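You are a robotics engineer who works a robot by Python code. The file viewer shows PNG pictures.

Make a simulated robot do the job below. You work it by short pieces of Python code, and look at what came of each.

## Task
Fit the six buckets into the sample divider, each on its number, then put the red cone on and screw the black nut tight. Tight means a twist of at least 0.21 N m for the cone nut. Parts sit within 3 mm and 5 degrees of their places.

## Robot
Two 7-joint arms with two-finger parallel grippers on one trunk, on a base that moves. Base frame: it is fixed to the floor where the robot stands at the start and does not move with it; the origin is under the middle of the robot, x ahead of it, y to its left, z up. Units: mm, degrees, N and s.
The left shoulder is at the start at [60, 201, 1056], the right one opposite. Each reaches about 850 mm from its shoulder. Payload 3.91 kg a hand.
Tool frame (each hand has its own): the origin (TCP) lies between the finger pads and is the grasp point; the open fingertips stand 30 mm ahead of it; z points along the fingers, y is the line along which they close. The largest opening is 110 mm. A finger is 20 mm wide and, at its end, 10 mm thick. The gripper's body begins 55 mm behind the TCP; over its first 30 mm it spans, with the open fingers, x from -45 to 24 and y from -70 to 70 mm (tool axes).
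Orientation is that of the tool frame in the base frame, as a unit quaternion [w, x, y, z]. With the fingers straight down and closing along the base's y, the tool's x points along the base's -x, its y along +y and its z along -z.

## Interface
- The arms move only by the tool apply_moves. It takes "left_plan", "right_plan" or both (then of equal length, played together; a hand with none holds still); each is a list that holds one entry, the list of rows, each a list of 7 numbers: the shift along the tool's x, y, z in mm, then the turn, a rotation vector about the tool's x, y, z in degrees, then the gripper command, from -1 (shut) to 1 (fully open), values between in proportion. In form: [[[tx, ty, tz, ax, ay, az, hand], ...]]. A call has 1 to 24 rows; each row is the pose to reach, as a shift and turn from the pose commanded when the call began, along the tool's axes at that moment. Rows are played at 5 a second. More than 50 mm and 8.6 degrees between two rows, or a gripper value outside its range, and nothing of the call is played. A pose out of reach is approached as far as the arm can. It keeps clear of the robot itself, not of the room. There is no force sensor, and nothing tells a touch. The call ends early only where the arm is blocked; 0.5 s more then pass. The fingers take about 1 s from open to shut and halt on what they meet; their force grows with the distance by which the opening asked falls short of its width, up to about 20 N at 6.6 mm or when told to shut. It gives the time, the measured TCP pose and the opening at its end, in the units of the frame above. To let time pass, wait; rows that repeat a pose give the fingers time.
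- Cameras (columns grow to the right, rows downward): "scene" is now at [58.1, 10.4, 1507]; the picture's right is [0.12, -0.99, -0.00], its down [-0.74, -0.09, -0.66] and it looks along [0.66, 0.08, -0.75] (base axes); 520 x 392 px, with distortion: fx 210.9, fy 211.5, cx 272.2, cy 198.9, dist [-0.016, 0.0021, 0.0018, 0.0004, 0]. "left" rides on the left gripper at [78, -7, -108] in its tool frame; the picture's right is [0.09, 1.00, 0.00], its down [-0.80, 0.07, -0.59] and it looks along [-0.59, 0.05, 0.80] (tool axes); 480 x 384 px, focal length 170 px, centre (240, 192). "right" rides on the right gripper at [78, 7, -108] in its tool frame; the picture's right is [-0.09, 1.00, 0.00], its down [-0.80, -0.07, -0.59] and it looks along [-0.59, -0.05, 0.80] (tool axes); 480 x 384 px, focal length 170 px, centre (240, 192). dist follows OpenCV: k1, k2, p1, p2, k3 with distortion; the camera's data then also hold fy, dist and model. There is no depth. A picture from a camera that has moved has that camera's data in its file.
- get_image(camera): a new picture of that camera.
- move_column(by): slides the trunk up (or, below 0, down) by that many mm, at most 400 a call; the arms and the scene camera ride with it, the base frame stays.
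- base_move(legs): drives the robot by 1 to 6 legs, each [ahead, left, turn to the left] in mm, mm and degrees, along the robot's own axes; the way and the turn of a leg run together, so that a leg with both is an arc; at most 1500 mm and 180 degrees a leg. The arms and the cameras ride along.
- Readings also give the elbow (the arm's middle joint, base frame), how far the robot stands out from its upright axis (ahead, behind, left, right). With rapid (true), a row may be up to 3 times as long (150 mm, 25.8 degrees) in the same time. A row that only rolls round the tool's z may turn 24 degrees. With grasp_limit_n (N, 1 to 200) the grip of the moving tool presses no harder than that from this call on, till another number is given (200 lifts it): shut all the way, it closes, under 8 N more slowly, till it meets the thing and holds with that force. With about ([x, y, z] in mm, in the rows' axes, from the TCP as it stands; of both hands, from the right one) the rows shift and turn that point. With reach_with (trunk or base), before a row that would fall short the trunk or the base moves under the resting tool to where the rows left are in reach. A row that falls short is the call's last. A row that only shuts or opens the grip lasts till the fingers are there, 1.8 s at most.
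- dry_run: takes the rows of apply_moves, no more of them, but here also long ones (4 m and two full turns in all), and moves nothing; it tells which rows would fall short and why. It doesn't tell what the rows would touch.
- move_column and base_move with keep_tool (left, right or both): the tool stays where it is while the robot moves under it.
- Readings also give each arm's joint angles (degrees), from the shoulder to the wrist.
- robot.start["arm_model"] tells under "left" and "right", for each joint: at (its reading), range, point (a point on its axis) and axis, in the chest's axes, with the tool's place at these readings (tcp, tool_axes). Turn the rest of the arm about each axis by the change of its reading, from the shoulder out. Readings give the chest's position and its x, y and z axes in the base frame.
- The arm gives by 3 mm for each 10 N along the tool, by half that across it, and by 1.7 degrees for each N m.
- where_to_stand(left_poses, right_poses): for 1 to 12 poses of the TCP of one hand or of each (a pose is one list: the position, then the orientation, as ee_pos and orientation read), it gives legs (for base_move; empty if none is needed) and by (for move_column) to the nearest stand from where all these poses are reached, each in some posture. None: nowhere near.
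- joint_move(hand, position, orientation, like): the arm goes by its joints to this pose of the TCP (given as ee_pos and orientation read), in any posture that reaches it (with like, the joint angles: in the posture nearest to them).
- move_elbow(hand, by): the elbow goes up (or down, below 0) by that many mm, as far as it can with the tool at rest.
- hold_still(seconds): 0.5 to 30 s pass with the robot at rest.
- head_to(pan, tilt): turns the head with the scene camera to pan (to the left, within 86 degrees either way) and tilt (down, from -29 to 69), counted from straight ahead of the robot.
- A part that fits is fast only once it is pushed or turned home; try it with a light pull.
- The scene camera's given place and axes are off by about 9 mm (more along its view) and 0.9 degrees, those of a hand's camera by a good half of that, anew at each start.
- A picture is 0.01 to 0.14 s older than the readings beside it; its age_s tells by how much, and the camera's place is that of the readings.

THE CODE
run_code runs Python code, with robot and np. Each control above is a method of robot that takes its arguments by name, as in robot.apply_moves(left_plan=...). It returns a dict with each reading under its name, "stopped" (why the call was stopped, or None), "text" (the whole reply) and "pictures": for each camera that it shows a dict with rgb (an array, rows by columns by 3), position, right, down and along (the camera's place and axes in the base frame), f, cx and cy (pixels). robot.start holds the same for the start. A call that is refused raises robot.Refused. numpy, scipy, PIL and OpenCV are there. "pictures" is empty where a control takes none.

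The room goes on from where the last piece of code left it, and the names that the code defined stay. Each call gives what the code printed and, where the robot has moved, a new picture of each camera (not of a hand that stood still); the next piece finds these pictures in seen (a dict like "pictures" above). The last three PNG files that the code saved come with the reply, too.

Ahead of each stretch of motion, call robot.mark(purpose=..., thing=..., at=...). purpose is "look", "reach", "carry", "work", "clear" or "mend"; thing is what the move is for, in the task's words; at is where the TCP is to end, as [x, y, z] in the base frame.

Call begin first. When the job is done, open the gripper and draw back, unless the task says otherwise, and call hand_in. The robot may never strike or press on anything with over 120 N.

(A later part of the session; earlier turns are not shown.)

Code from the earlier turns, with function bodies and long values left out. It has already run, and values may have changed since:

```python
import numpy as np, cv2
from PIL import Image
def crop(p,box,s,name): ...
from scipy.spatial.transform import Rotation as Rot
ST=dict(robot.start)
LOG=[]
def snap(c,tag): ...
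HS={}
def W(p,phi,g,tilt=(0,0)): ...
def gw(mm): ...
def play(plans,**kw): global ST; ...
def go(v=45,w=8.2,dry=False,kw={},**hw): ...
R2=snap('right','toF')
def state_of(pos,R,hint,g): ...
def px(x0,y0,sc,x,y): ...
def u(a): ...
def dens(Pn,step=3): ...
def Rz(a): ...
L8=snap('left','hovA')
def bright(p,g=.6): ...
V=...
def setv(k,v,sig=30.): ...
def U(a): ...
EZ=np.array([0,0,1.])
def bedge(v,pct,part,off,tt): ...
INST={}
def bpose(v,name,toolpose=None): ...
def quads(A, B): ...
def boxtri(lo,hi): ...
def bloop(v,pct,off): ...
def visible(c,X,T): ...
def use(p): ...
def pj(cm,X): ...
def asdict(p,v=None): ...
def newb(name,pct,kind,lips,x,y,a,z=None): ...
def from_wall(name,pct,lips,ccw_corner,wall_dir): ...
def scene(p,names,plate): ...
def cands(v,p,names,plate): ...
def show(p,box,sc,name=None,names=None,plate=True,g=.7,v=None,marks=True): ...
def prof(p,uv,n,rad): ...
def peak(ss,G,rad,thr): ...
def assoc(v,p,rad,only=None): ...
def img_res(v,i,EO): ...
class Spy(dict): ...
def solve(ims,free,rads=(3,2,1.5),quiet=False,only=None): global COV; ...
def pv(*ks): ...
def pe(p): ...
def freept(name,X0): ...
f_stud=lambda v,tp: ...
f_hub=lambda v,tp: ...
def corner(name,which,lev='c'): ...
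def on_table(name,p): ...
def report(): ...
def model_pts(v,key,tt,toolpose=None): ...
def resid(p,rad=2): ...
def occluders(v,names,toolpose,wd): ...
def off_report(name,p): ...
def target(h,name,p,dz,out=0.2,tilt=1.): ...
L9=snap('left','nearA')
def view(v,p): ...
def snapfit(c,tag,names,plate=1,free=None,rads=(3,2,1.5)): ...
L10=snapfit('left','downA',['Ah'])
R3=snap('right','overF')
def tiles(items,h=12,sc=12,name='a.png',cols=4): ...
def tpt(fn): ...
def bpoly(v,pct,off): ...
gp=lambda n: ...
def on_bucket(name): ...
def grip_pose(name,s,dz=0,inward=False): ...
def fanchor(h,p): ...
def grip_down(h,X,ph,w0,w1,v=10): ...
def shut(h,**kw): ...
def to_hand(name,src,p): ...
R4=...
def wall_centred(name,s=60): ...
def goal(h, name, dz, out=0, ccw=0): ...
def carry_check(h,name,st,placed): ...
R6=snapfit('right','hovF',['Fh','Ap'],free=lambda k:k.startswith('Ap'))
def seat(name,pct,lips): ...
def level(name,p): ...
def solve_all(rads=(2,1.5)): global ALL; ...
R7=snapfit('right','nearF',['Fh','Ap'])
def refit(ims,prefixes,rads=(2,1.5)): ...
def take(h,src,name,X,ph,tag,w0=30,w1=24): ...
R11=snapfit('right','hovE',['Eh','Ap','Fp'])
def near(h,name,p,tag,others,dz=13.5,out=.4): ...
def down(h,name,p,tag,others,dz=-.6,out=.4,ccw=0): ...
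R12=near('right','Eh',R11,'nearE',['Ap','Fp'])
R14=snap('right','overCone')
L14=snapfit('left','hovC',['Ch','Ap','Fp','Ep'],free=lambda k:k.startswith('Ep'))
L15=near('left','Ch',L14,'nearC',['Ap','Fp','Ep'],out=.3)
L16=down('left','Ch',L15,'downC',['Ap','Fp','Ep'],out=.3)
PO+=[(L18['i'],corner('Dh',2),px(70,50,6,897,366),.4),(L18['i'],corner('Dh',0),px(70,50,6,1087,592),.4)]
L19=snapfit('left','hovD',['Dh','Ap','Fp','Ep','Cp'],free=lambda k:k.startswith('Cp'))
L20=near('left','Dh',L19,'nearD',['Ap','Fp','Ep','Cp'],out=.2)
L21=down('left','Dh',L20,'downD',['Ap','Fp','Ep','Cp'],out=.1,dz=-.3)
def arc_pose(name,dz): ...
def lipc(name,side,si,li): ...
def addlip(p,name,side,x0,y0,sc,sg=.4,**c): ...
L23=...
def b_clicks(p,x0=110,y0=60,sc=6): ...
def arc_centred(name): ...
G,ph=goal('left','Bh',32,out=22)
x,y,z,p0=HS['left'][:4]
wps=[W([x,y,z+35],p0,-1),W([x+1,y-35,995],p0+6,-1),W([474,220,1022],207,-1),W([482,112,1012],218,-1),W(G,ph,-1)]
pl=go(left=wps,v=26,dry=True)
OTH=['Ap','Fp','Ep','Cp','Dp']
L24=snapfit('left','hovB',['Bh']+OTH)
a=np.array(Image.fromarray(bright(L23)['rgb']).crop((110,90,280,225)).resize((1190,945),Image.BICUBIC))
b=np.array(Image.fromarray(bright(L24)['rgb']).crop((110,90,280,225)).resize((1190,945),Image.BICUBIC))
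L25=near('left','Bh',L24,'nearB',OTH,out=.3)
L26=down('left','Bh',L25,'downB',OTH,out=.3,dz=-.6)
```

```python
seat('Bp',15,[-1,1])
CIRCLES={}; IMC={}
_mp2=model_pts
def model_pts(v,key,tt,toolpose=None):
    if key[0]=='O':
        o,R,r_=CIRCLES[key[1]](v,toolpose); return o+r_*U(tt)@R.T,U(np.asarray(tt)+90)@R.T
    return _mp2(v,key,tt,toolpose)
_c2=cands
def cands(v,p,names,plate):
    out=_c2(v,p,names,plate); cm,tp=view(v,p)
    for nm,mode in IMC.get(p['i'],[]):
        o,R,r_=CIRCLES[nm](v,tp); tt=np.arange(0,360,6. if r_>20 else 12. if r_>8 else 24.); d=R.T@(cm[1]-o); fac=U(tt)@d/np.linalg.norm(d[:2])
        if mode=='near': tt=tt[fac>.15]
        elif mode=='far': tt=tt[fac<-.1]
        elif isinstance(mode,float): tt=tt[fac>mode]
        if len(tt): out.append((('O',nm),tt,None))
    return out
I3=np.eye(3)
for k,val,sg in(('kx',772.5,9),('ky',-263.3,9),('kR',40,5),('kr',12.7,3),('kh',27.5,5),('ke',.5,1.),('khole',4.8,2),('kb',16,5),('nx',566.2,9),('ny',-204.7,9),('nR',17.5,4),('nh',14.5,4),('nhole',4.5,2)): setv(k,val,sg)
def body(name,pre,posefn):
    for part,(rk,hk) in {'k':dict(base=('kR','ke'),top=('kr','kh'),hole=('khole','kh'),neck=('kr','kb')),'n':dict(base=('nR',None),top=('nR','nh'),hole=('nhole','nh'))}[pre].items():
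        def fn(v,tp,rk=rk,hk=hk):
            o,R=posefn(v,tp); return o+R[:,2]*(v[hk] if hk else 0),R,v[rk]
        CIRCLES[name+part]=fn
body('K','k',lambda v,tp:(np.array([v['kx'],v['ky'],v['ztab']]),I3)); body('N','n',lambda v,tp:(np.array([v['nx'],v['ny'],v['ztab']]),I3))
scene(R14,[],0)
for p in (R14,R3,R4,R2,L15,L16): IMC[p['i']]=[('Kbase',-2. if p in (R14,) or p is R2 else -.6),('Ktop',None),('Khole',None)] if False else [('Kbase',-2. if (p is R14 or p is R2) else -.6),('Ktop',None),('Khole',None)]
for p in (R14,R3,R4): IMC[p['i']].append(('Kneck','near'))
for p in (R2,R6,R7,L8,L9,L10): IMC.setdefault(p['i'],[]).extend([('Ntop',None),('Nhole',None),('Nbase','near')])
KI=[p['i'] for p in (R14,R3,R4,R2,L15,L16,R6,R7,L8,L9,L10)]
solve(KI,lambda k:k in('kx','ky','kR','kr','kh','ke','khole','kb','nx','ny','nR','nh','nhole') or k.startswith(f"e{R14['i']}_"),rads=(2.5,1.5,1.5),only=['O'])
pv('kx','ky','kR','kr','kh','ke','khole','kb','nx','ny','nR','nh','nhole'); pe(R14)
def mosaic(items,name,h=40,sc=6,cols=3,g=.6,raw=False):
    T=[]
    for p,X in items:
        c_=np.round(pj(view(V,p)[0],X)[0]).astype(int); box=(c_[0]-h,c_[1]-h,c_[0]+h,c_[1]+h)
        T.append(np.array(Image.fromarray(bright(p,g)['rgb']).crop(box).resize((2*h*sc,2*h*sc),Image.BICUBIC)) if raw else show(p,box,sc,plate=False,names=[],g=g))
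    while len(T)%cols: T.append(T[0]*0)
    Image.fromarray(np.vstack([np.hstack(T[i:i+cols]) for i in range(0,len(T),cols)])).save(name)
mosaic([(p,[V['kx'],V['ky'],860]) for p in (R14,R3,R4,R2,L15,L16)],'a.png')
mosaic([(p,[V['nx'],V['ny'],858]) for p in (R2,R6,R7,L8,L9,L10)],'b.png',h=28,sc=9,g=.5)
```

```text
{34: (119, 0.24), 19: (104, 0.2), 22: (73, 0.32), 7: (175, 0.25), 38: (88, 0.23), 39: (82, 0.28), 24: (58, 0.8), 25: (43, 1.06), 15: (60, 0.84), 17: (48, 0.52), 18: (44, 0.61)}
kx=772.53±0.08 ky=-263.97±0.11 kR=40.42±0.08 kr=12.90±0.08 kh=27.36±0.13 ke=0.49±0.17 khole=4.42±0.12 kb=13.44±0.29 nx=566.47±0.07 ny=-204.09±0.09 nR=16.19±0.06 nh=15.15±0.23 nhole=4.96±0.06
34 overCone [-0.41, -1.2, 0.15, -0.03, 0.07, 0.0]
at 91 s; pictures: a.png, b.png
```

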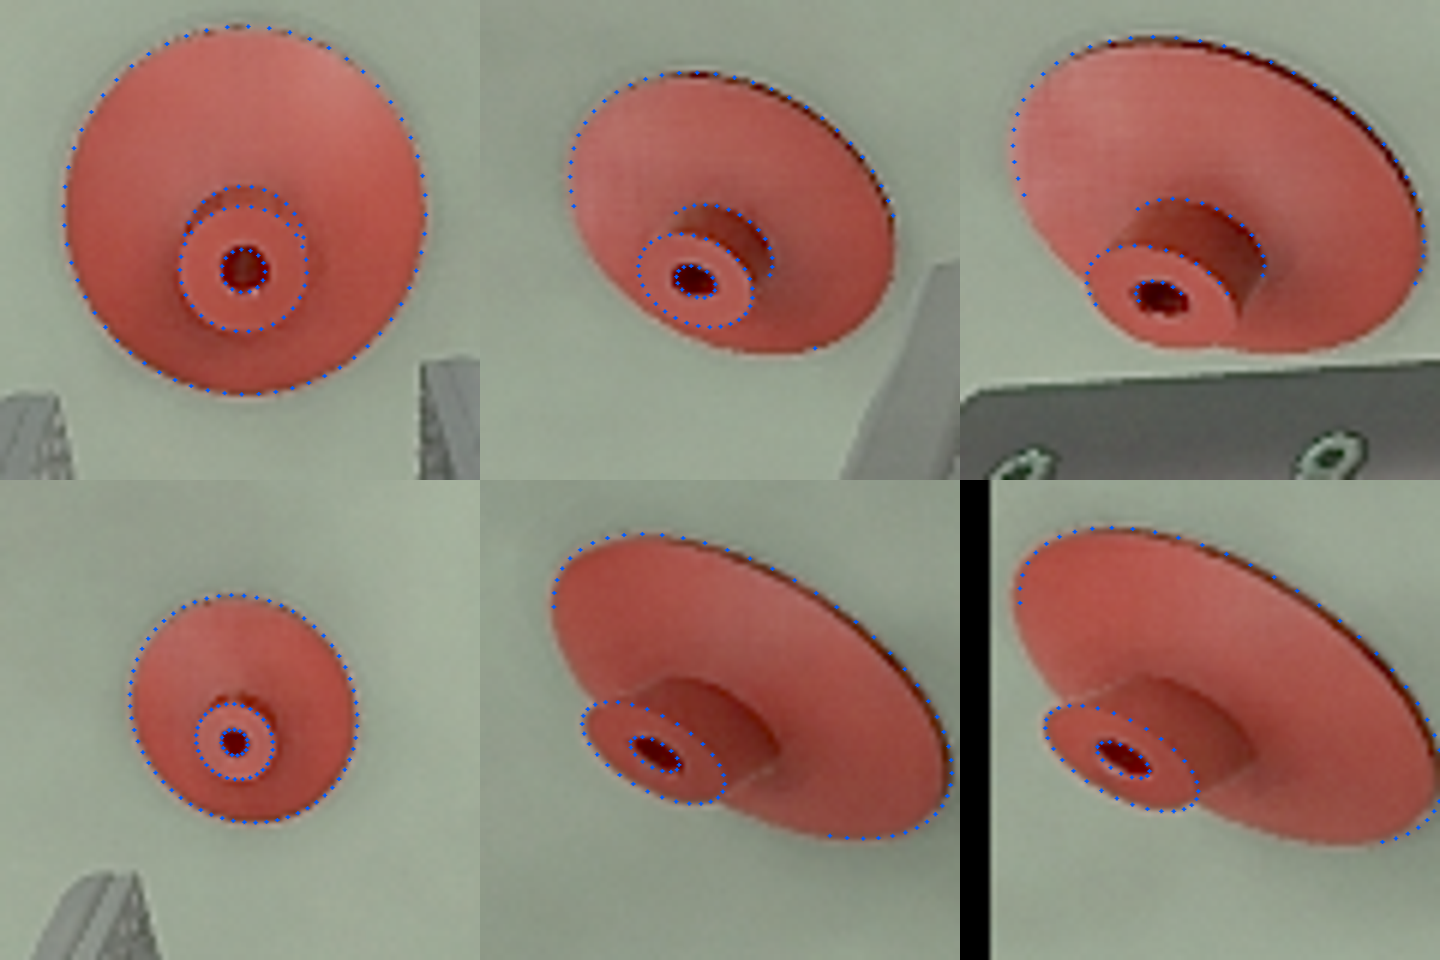

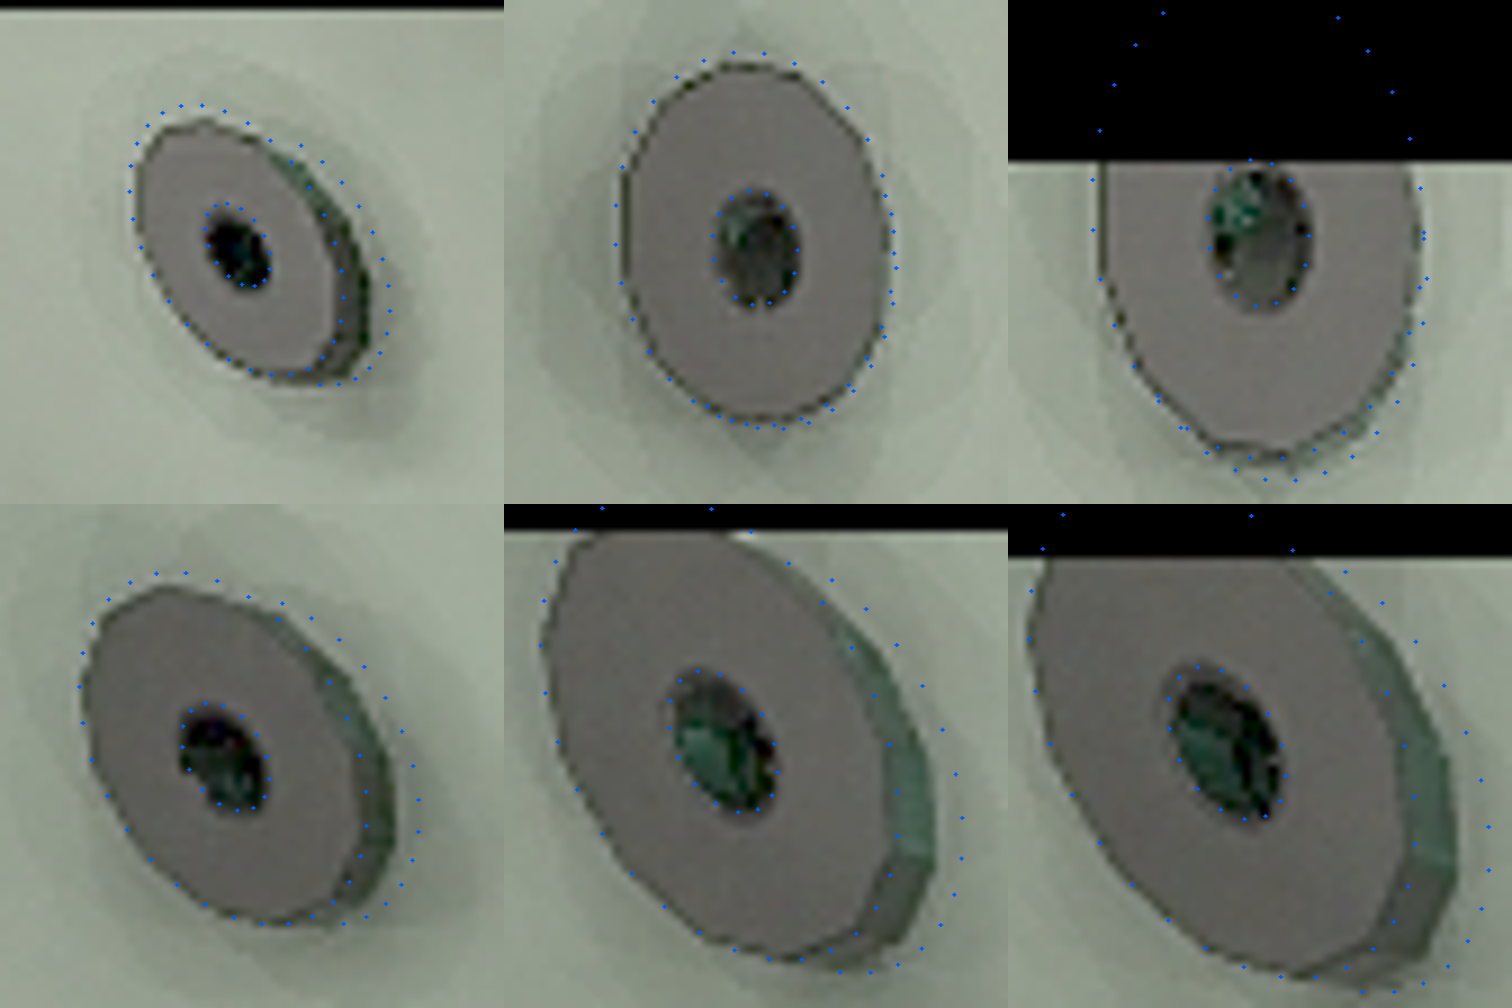

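```python
robot.mark(purpose='clear',thing='15 % bucket',at=[545,215,1070])
s_=HS['left'].copy(); s_[6]=gw(24); play({'left':[s_]})
fanchor('left',L26)
cm,(t,Rt)=view(V,R14); m=state_of(t,Rt,HS['right'][3],HS['right'][6]); print(np.round(m-HS['right'],2).tolist()); HS['right'][:6]=m[:6]
x,y,z,p0=HS['left'][:4]; tl=HS['left'][4:6]
KX=np.array([V['kx'],V['ky'],V['ztab']+15.3+30])
robot.mark(purpose='reach',thing='red cone',at=KX.round().tolist())
go(left=[W([x,y,z+35],p0,gw(24),tl),W([x,y+20,z+65],p0-6,gw(30),tl),W([545,215,1070],172,gw(60))],right=[W([KX[0],KX[1],935],168,gw(46)),W(KX,168,gw(42))],v=24)
R15=snap('right','atCone'); R15['i']=len(LOG)-1; scene(R15,[],0); IMC[R15['i']]=[('Kbase',-.3),('Ktop',None),('Khole',None),('Kneck','near')]
solve([R15['i']],lambda k:k.startswith(f"e{R15['i']}_"),rads=(3,2,1.5)); pe(R15)
cm,(t,Rt)=view(V,R15); print('cone base in tool frame',Rt.T@(np.array([V['kx'],V['ky'],V['ztab']])-t))
show(R15,(170,90,310,220),9,'a.png',plate=False)
L27=snapfit('left','parked',OTH+['Bp']); show(L27,(0,80,200,260),6,'b.png')
S16=snap('scene','allIn'); crop(S16,(250,205,350,305),10,'c.png')
```

```text
left t 92.1 cmd [518.3  54.2 957.9 219.8   0.2   0.1] meas [519.   54.8 956.  219.7   0.7   0.1] w 24.2 q [-51.9, 28.7, -21.2, 118.8, -10.4, 45.7, 67.9] elbow [320.0, 155.1, 1379.5]
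anchor left [-0.08, 0.73, -0.85, -0.09, -0.12, -0.23]
[1.16, -0.2, 0.8, 0.37, 0.18, -0.12, 0.0]
left t 95.2 cmd [ 545.  215. 1070.  172.    0.    0.] meas [ 544.9  213.4 1071.1  172.1    0.2    0.1] w 63.3 q [-33.9, 10.5, -22.5, 105.1, -17.0, 70.1, -2.0] elbow [250.9, 244.8, 1385.0]
right t 95.2 cmd [ 772.5 -264.   894.6  168.     0.     0. ] meas [ 771.3 -264.9  893.9  167.8    0.2    0.1] w 42.0 q [0.6, 39.6, -17.5, 87.6, -10.7, 49.6, 17.1] elbow [534.3, -286.7, 1301.6]
{52: (88, 0.41)}
52 atCone [-0.59, 0.32, -1.09, 0.03, 0.01, 0.0]
cone base in tool frame [-0.4 -0.2 44.5]
{53: (168, 0.3)}
53 parked [0.62, 1.09, 1.24, -0.16, -0.03, 0.07]
at 95 s; pictures: scene, right, left, a.png, b.png, c.png
```

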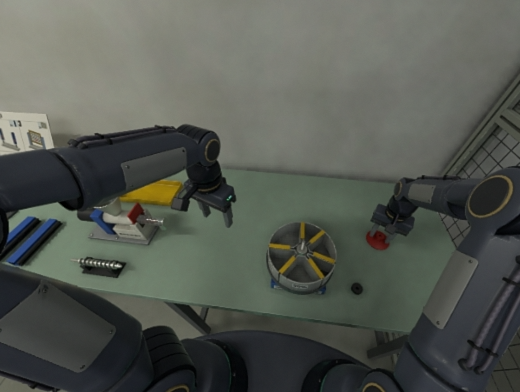

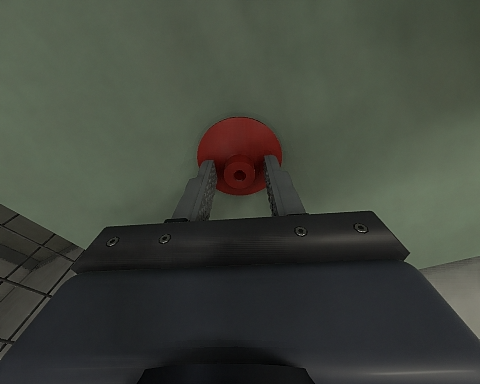

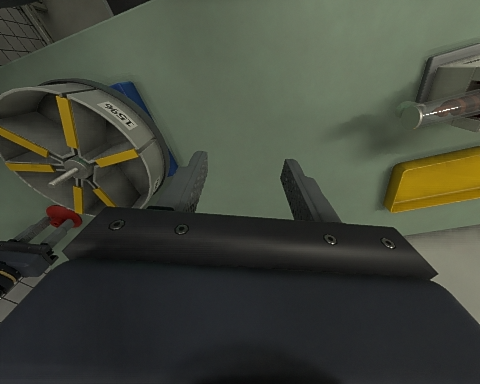

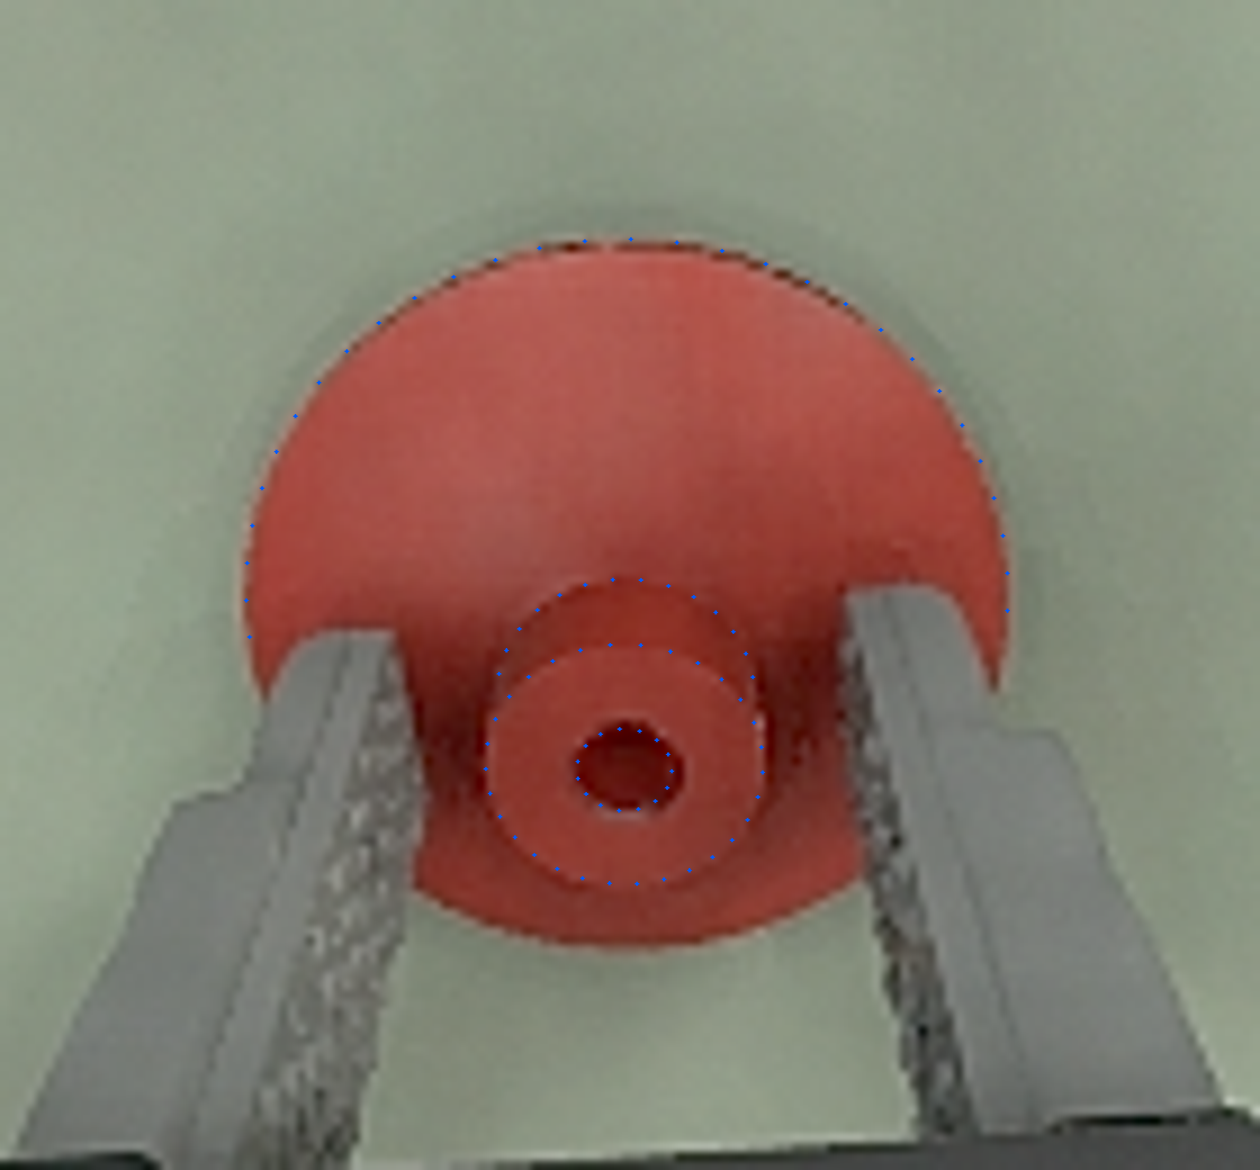

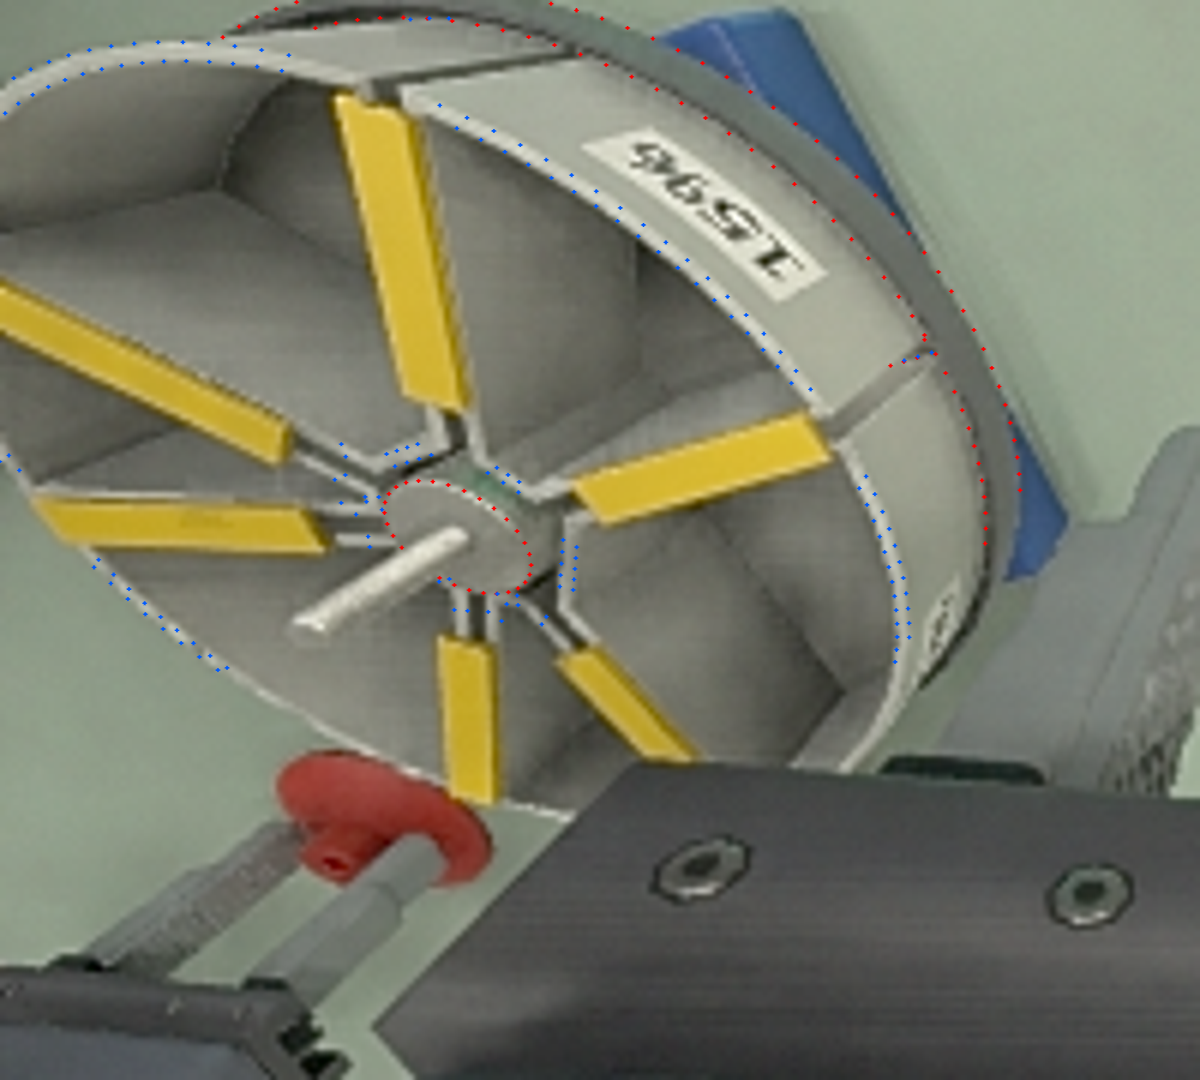

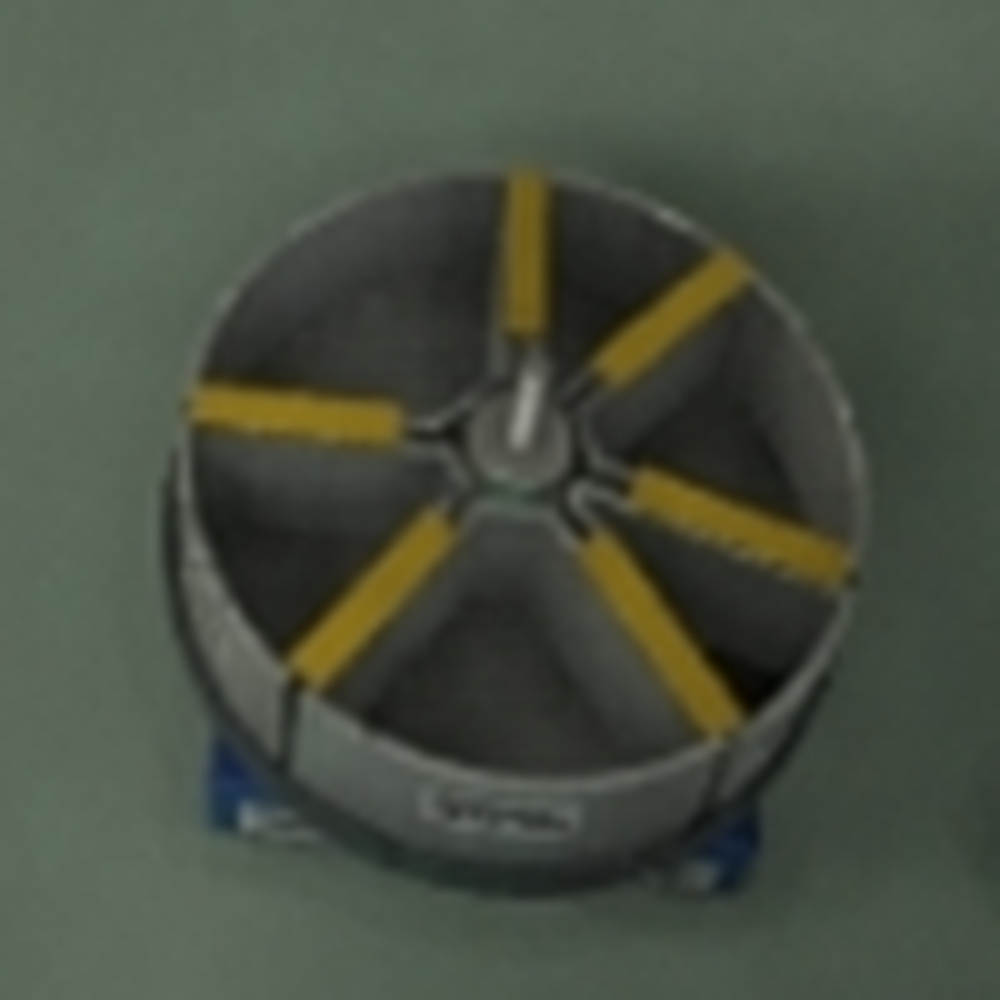

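```python
setv('lt',2.5,1.5)
_mp3=model_pts
def model_pts(v,key,tt,toolpose=None):
    if len(key)>1 and key[1]=='lip':
        name,_,side,li,top=key; o,R=bpose(v,name,toolpose); a=INST[name]['pct']*1.8
        X=np.outer(tt,u(side*a))+v[f'll{li}']*u(side*(a-90))+(v['H']+v['lh']-(0 if top else v['lt']))*EZ
        return X@R.T+o,np.tile(R@u(side*a),(len(tt),1))
    return _mp3(v,key,tt,toolpose)
_c3=cands
def cands(v,p,names,plate):
    out=_c3(v,p,names,plate)
    if p['i']<50: return out
    cm,tp=view(v,p)
    for n in names:
        o,R=bpose(v,n,tp); a=INST[n]['pct']*1.8
        for side in INST[n]['lips']:
            lat=(R.T@(cm[1]-o))@u(side*(a-90)); tt=np.arange(40,92,4.)
            out+=[((n,'lip',side,0,int(lat<v['ll0'])),tt,None),((n,'lip',side,1,int(lat>v['ll1'])),tt,None)]
    return out
EXOCC={}
_vis=visible
def occluders(v,names,toolpose,wd,_o=occluders):
    keep={n:INST[n]['lips'] for n in names}
    for n in names: INST[n]['lips']=[]
    T=[_o(v,names,toolpose,wd)]
    for n in names:
        INST[n]['lips']=keep[n]; o,R=bpose(v,n,toolpose)
        for sd in keep[n]:
            ys=sorted([-sd*(v['ll0']-.7),-sd*(v['ll1']+.7)])
            T.append(boxtri([v['ls0']-2,ys[0],v['H']+v['lh']-v['lt']+.5],[v['ls1']+2,ys[1],v['H']+v['lh']-.5])@Rz(sd*INST[n]['pct']*1.8).T@R.T+o)
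    for fn in CUROCC: T.append(fn(v,toolpose))
    return np.concatenate(T)
CUROCC=[]
def revolve(o,R,prof):
    c=U(np.linspace(0,360,25)); return np.concatenate([quads(r0*c+z0*EZ,r1*c+z1*EZ) for (r0,z0),(r1,z1) in zip(prof[:-1],prof[1:])])@R.T+o
def held(name):
    def fn(v,tp):
        t,Rt=tp; Rl=Rt@np.diag([1,-1,-1.]); return t+Rl@np.array([v[name+'x'],v[name+'y'],v[name+'z']]),Rl@Rot.from_rotvec(np.radians([v[name+'rx'],v[name+'ry'],0])).as_matrix()
    return fn
cone_prof=lambda v:[(0,1),(v['kR']-.7,1),(v['kr']-.7,v['kb']-.7),(v['kr']-.7,v['kh']-.7),(0,v['kh']-.7)]
robot.mark(purpose='carry',thing='red cone',at=[580,-19,1010])
shut('right')
R16=snap('right','gripCone'); R16['i']=len(LOG)-1; scene(R16,[],0)
for k,val,sg in(('x',-.4,2),('y',0,.25),('z',-44.5,.6),('rx',0,.3),('ry',0,.4)): setv('Kh'+k,val,sg)
body('Kh','k',held('Kh')); setv('khole',4.9,.3)
IMC[R16['i']]=[('Khbase',-.3),('Khtop',None),('Khhole',None),('Khneck','near')]
refit([R16],['Kh'],rads=(2,1.5)); pv(*['Kh'+k for k in('x','y','z','rx','ry')]); print(ST['right_width'])
show(R16,(170,90,310,220),9,'a.png',plate=False)
fanchor('right',R15)
x,y,z,p0=HS['right'][:4]; ph=180
G=np.array([V['cx'],V['cy'],V['zs']+8])-Rz(ph)@np.array([V['Khx'],V['Khy'],V['Khz']]); print(G)
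wps=[W([x,y,z+40],p0,-1),W([x-30,y+38,1010],p0+2,-1),W([650,-108,1068],176,-1),W([G[0]+10,G[1]-13,G[2]+9],ph-.5,-1),W(G,ph,-1)]
pl=go(right=wps,v=28,dry=True)
for s_ in pl['right']: print(s_[:4],'base z %.0f dist %.0f'%(s_[2]-44.5,np.hypot(s_[0]-V['cx'],s_[1]-V['cy'])))
```

```text
right t 96.2 cmd [ 772.5 -264.   894.6  168.     0.     0. ] meas [ 771.  -264.5  894.3  167.8   -0.2    0. ] w 25.2 q [0.3, 39.7, -17.8, 87.7, -11.0, 49.6, 17.5] elbow [533.2, -284.1, 1300.7]
{55: (68, 0.47)}
Khx=-0.27±0.14 Khy=0.03±0.10 Khz=-44.50±0.35 Khrx=0.27±0.24 Khry=0.08±0.35
25.2
anchor right [-0.28, 0.09, -0.76, -0.12, 0.2, 0.1]
[ 579.9  -19.3 1057.3]
16 every row is in reach
[ 772.2 -263.9  908.8  167.9] base z 864 dist 311
[ 772.2 -263.8  936.1  167.9] base z 892 dist 311
[ 767.4 -257.7  962.   168.2] base z 917 dist 303
[ 758.  -245.9  984.6  168.8] base z 940 dist 288
[ 746.4 -231.1 1004.3  169.6] base z 960 dist 269
[ 733.  -214.1 1020.9  170.5] base z 976 dist 248
[ 718.7 -195.8 1035.   171.5] base z 990 dist 224
[ 703.6 -176.5 1047.   172.5] base z 1002 dist 200
[ 688.  -156.4 1056.8  173.5] base z 1012 dist 174
[ 671.8 -135.8 1064.   174.6] base z 1020 dist 148
[ 655.2 -114.5 1067.8  175.7] base z 1023 dist 121
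[ 638.2  -93.2 1068.   176.7] base z 1023 dist 94
[ 621.2  -71.9 1067.7  177.7] base z 1023 dist 67
[ 604.3  -50.6 1067.2  178.7] base z 1023 dist 39
[ 587.5  -29.2 1065.4  179.6] base z 1021 dist 12
[ 579.9  -19.3 1057.3  180. ] base z 1013 dist 0
at 96 s; pictures: scene, right, left, a.png
```

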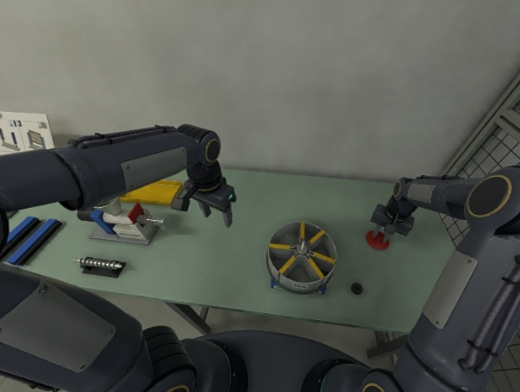

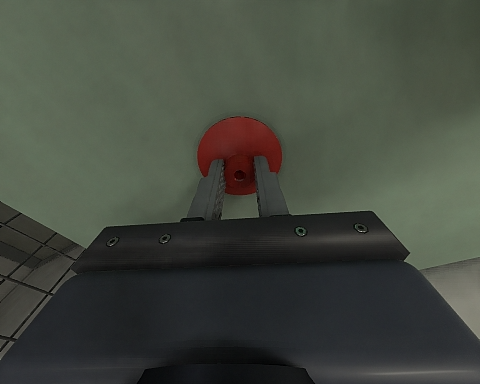

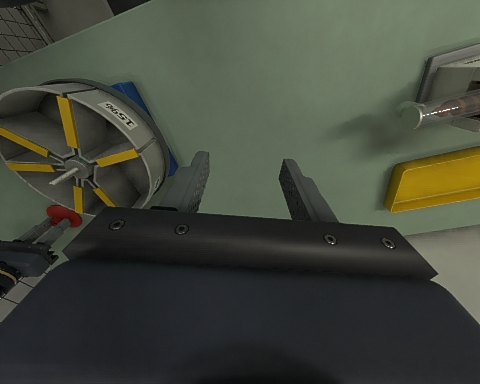

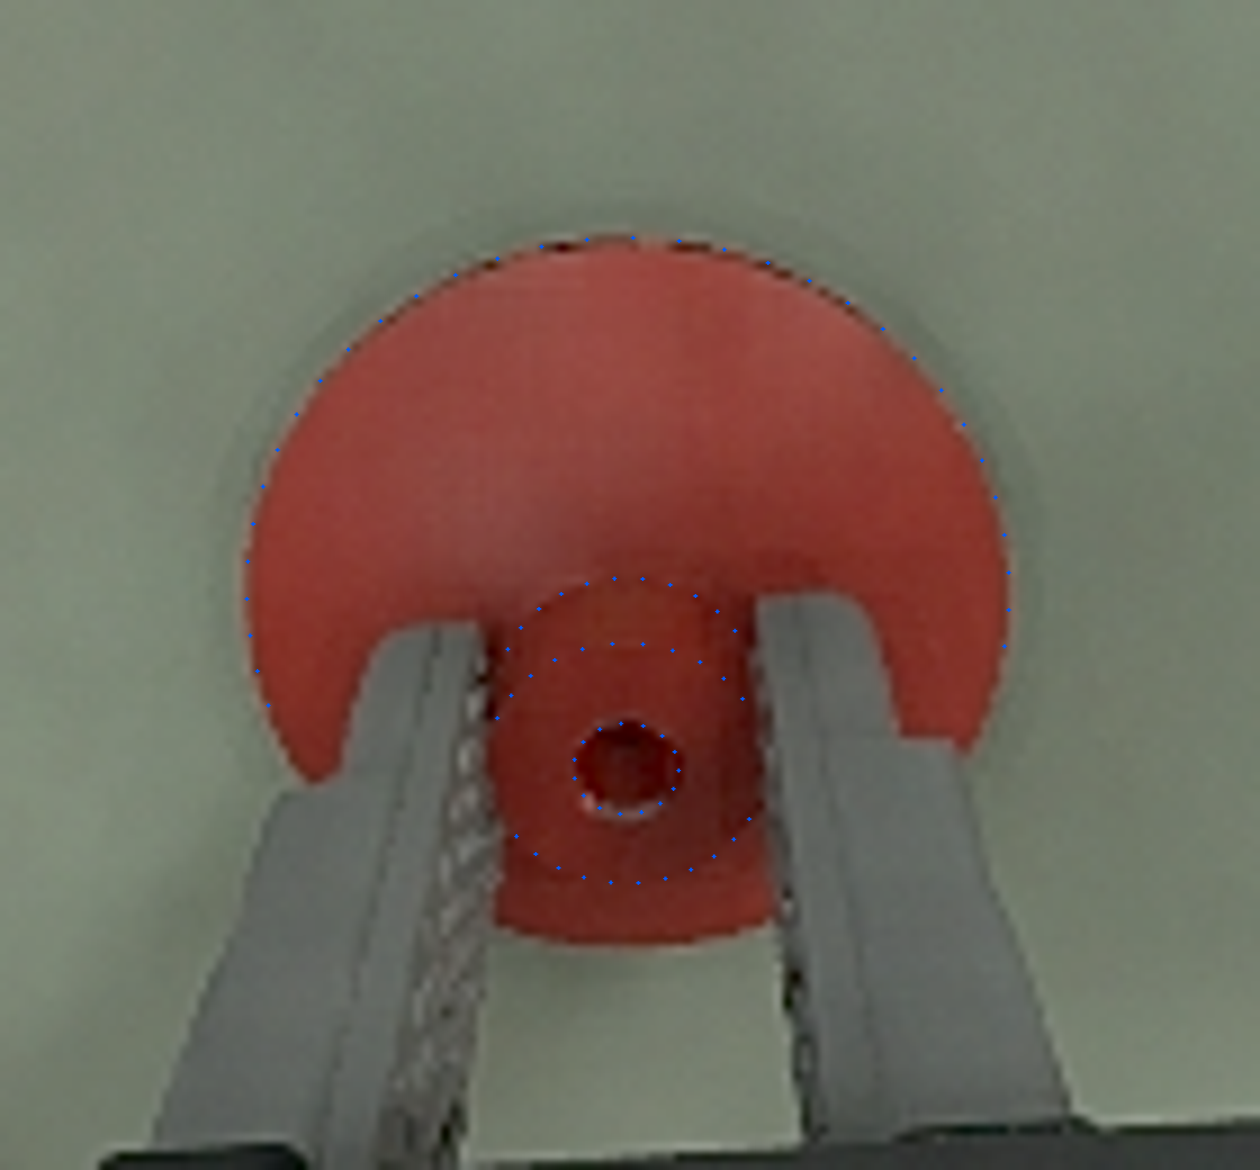

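```python
go(right=wps,v=28)
ALLB=OTH+['Bp']
R17=snap('right','hovCone'); R17['i']=len(LOG)-1; scene(R17,ALLB,1); IMC[R17['i']]=IMC[R16['i']]
L28=snap('left','hovCone'); L28['i']=len(LOG)-1; scene(L28,ALLB,1)
IMOCC={R17['i']:[lambda v,tp:revolve(*held('Kh')(v,tp),cone_prof(v))]}
_as=assoc; _sh=show
def assoc(v,p,rad,only=None):
    CUROCC[:]=IMOCC.get(p['i'],[]); out=_as(v,p,rad,only); CUROCC[:]=[]; return out
def show(p,*a,**k):
    CUROCC[:]=IMOCC.get(p['i'],[]); out=_sh(p,*a,**k); CUROCC[:]=[]; return out
refit([R17],[],rads=(3,2,1.5)); pe(R17)
def axis_off(name,p):
    cm,tp=view(V,p); o,R=held(name)(V,tp); print(name,'base rel. stud top',np.round(o-[V['cx'],V['cy'],V['zs']],2).tolist(),'axis lean',np.round(np.degrees(R[:2,2]),2).tolist()); return o,R
axis_off('Kh',R17)
show(R17,(110,10,370,225),6,'a.png'); crop(bright(L28),(0,110,130,240),9,'b.png')
```

```text
right t 99.9 cmd [ 579.9  -19.3 1057.3  180.     0.     0. ] meas [ 578.7  -18.5 1058.2  179.9   -0.    -0.1] w 25.2 q [-39.5, 22.0, -5.7, 102.4, -15.6, 67.8, 53.5] elbow [404.3, -249.6, 1379.8]
{56: (413, 0.42)}
56 hovCone [-2.05, -0.41, -1.68, 0.03, -0.14, 0.01]
Kh base rel. stud top [-1.11, 0.64, 7.98] axis lean [-0.29, 0.15]
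at 100 s; pictures: scene, right, a.png, b.png
```

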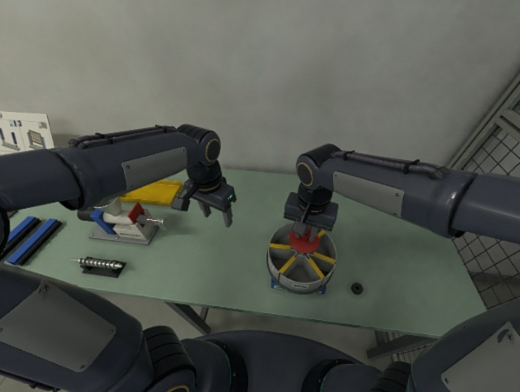

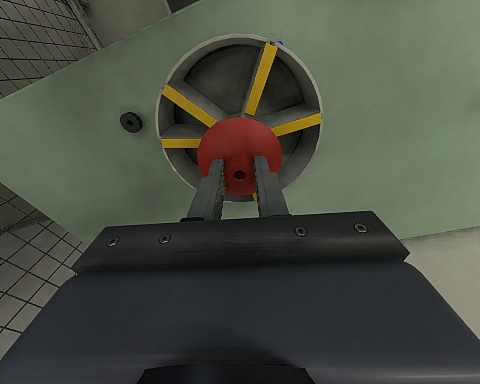

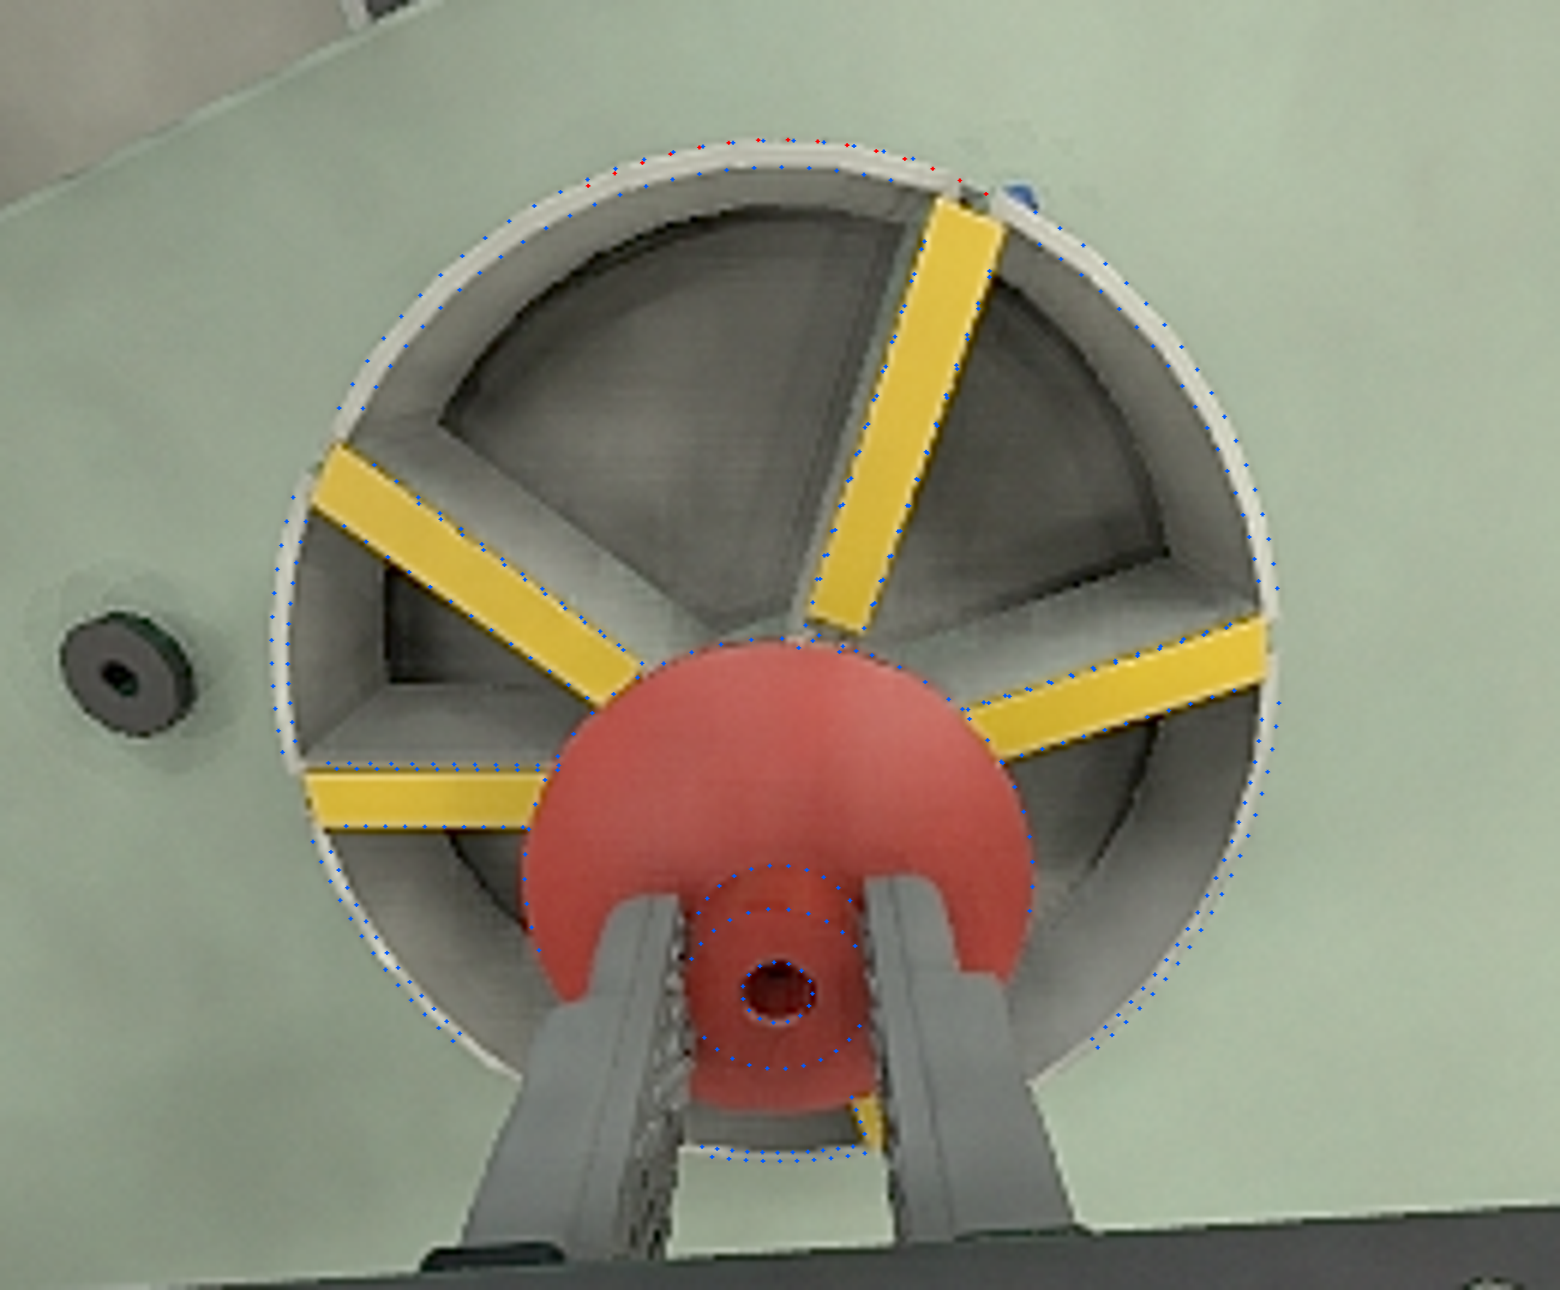

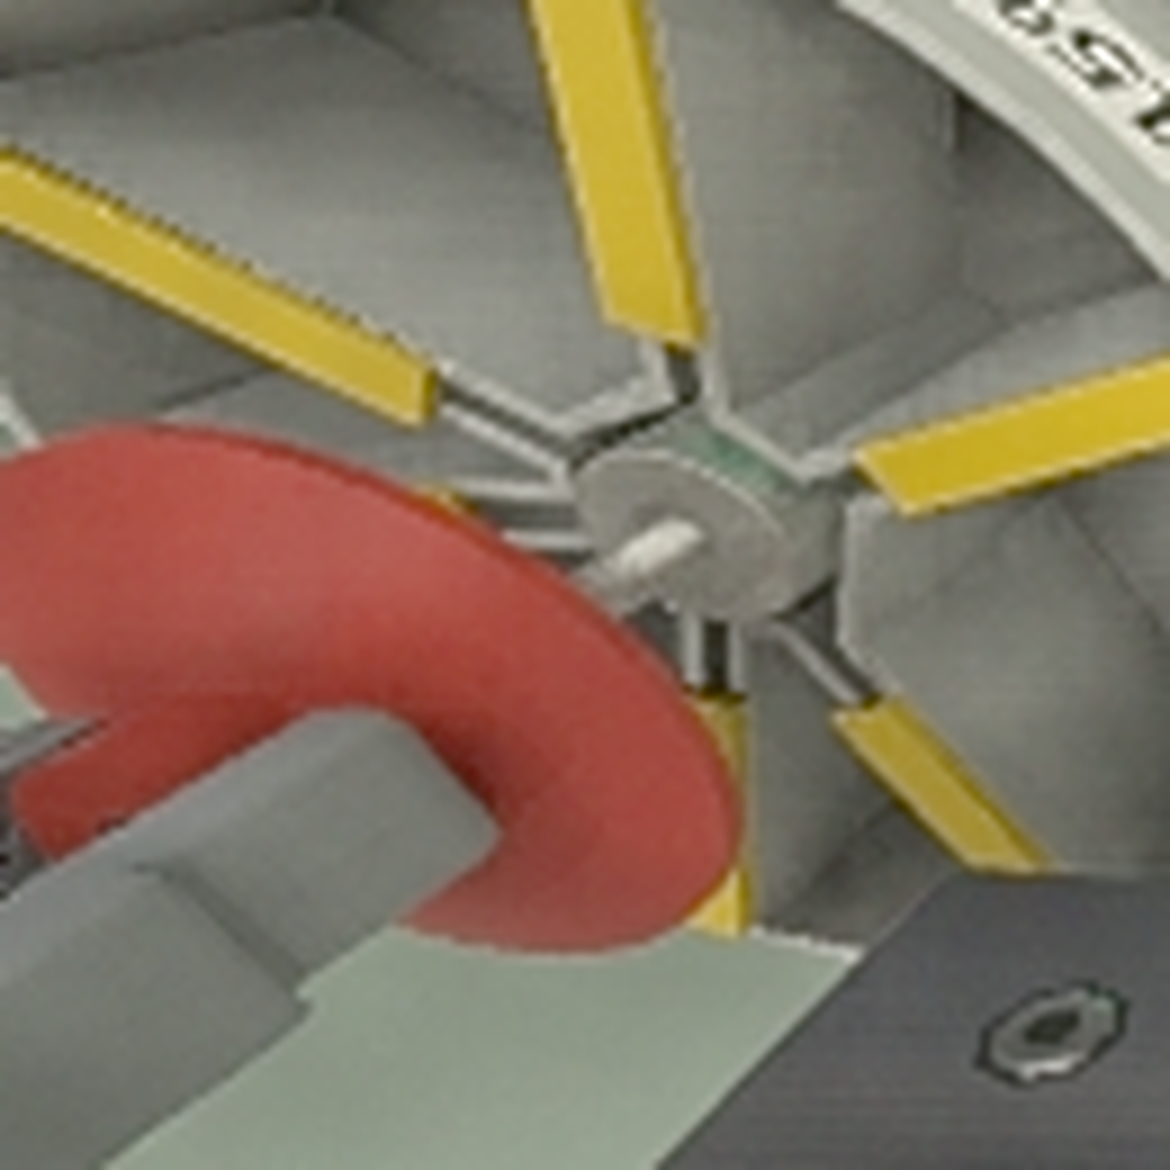

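```python
def seen_from(tag,name,pre,pr,prof):
    pf=lambda v,tp:held(name)(v,view(v,pr)[1]); body(tag,pre,pf)
    def fing(v,tp):
        t,Rt=view(v,pr)[1]; wd=pr['st']['right_width']
        return np.concatenate([boxtri([-12,min(sg*(wd/2-1),sg*(wd/2+13)),-60],[12,max(sg*(wd/2-1),sg*(wd/2+13)),32]) for sg in(-1,1)]+[boxtri([-12,min(sg*wd/2,sg*(wd/2+21)),-60],[12,max(sg*wd/2,sg*(wd/2+21)),8]) for sg in(-1,1)])@Rt.T+t
    return [lambda v,tp:revolve(*pf(v,tp),prof(v)),fing]
IMOCC[L28['i']]=seen_from('KL','Kh','k',R17,cone_prof); IMC[L28['i']]=[('KLbase',-.2)]
refit([L28],[],rads=(2,1.5))
ims=[L19,L20,L21,L24,L25,L26,L27,L28,R17,R16,R11,R12,L14,L15]
idx=[p['i'] for p in ims]
solve(idx,lambda k:any(k.startswith(f"e{i}_") for i in idx) or k[:2] in ALLB+['Kh'] or k in('lt','lh','ll0','ll1'),rads=(2,1.5))
for n in ALLB: off_report(n,R17)
pe(R17);pe(L28); pv(*['Kh'+k for k in('x','y','z','rx','ry')],'lt','lh'); axis_off('Kh',R17)
show(L28,(0,90,170,240),8,'b.png');
```

```text
{57: (318, 0.37)}
{43: (452, 0.31), 44: (316, 0.38), 45: (265, 0.37), 49: (287, 0.36), 50: (313, 0.37), 51: (278, 0.44), 53: (336, 0.32), 57: (317, 0.3), 56: (413, 0.33), 55: (68, 0.42), 30: (434, 0.33), 31: (372, 0.41), 37: (346, 0.41), 38: (408, 0.37)}
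Ap offset at middle (out,ccw,up) [0.06, 0.09, 0.14] tilt,yaw [0.07, -0.28, 0.42]
   gaps ccw rib [1.38, 0.82] cw rib [1.12, 1.69] rim [0.82, 0.61, 0.43] heights [-0.1, 0.3, -0.1, 0.2, 0.3]
Fp offset at middle (out,ccw,up) [1.02, -0.32, -0.02] tilt,yaw [0.01, -0.12, -0.25]
   gaps ccw rib [1.67, 2.02] cw rib [1.39, 1.04] rim [-0.29, -0.35, -0.32] heights [-0.1, 0.0, -0.1, 0.0, 0.1]
Ep offset at middle (out,ccw,up) [0.35, 0.6, -0.05] tilt,yaw [-0.14, 0.01, 0.16]
   gaps ccw rib [0.99, 0.76] cw rib [1.82, 2.05] rim [0.15, 0.32, 0.59] heights [-0.1, -0.2, -0.0, 0.1, -0.1]
Cp offset at middle (out,ccw,up) [0.37, -0.25, -0.22] tilt,yaw [-0.2, 0.13, 0.65]
   gaps ccw rib [2.01, 1.12] cw rib [0.7, 1.59] rim [0.65, 0.3, 0.01] heights [-0.1, -0.4, -0.1, -0.2, -0.3]
Dp offset at middle (out,ccw,up) [-0.52, 0.35, -0.26] tilt,yaw [0.07, -0.14, -0.19]
   gaps ccw rib [0.54, 0.79] cw rib [1.17, 0.91] rim [0.66, 1.19, 1.43] heights [-0.3, -0.2, -0.4, -0.3, -0.2]
Bp offset at middle (out,ccw,up) [0.27, -0.39, 0.49] tilt,yaw [-0.0, -0.05, -0.17]
   gaps ccw rib [1.58, 1.82] cw rib [1.1, 0.86] rim [0.52, 0.4, 0.34] heights [0.5, 0.5, 0.5, 0.5, 0.5]
56 hovCone [-1.75, -0.02, -1.0, -0.08, -0.02, -0.06]
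57 hovCone [0.79, 0.63, 1.15, -0.09, -0.05, 0.04]
Khx=-0.31±0.10 Khy=0.08±0.07 Khz=-44.34±0.25 Khrx=0.37±0.20 Khry=0.22±0.30 lt=3.16±0.14 lh=3.83±0.10
Kh base rel. stud top [-0.86, 0.91, 8.83] axis lean [-0.31, 0.36]
at 100 s; pictures: b.png
```

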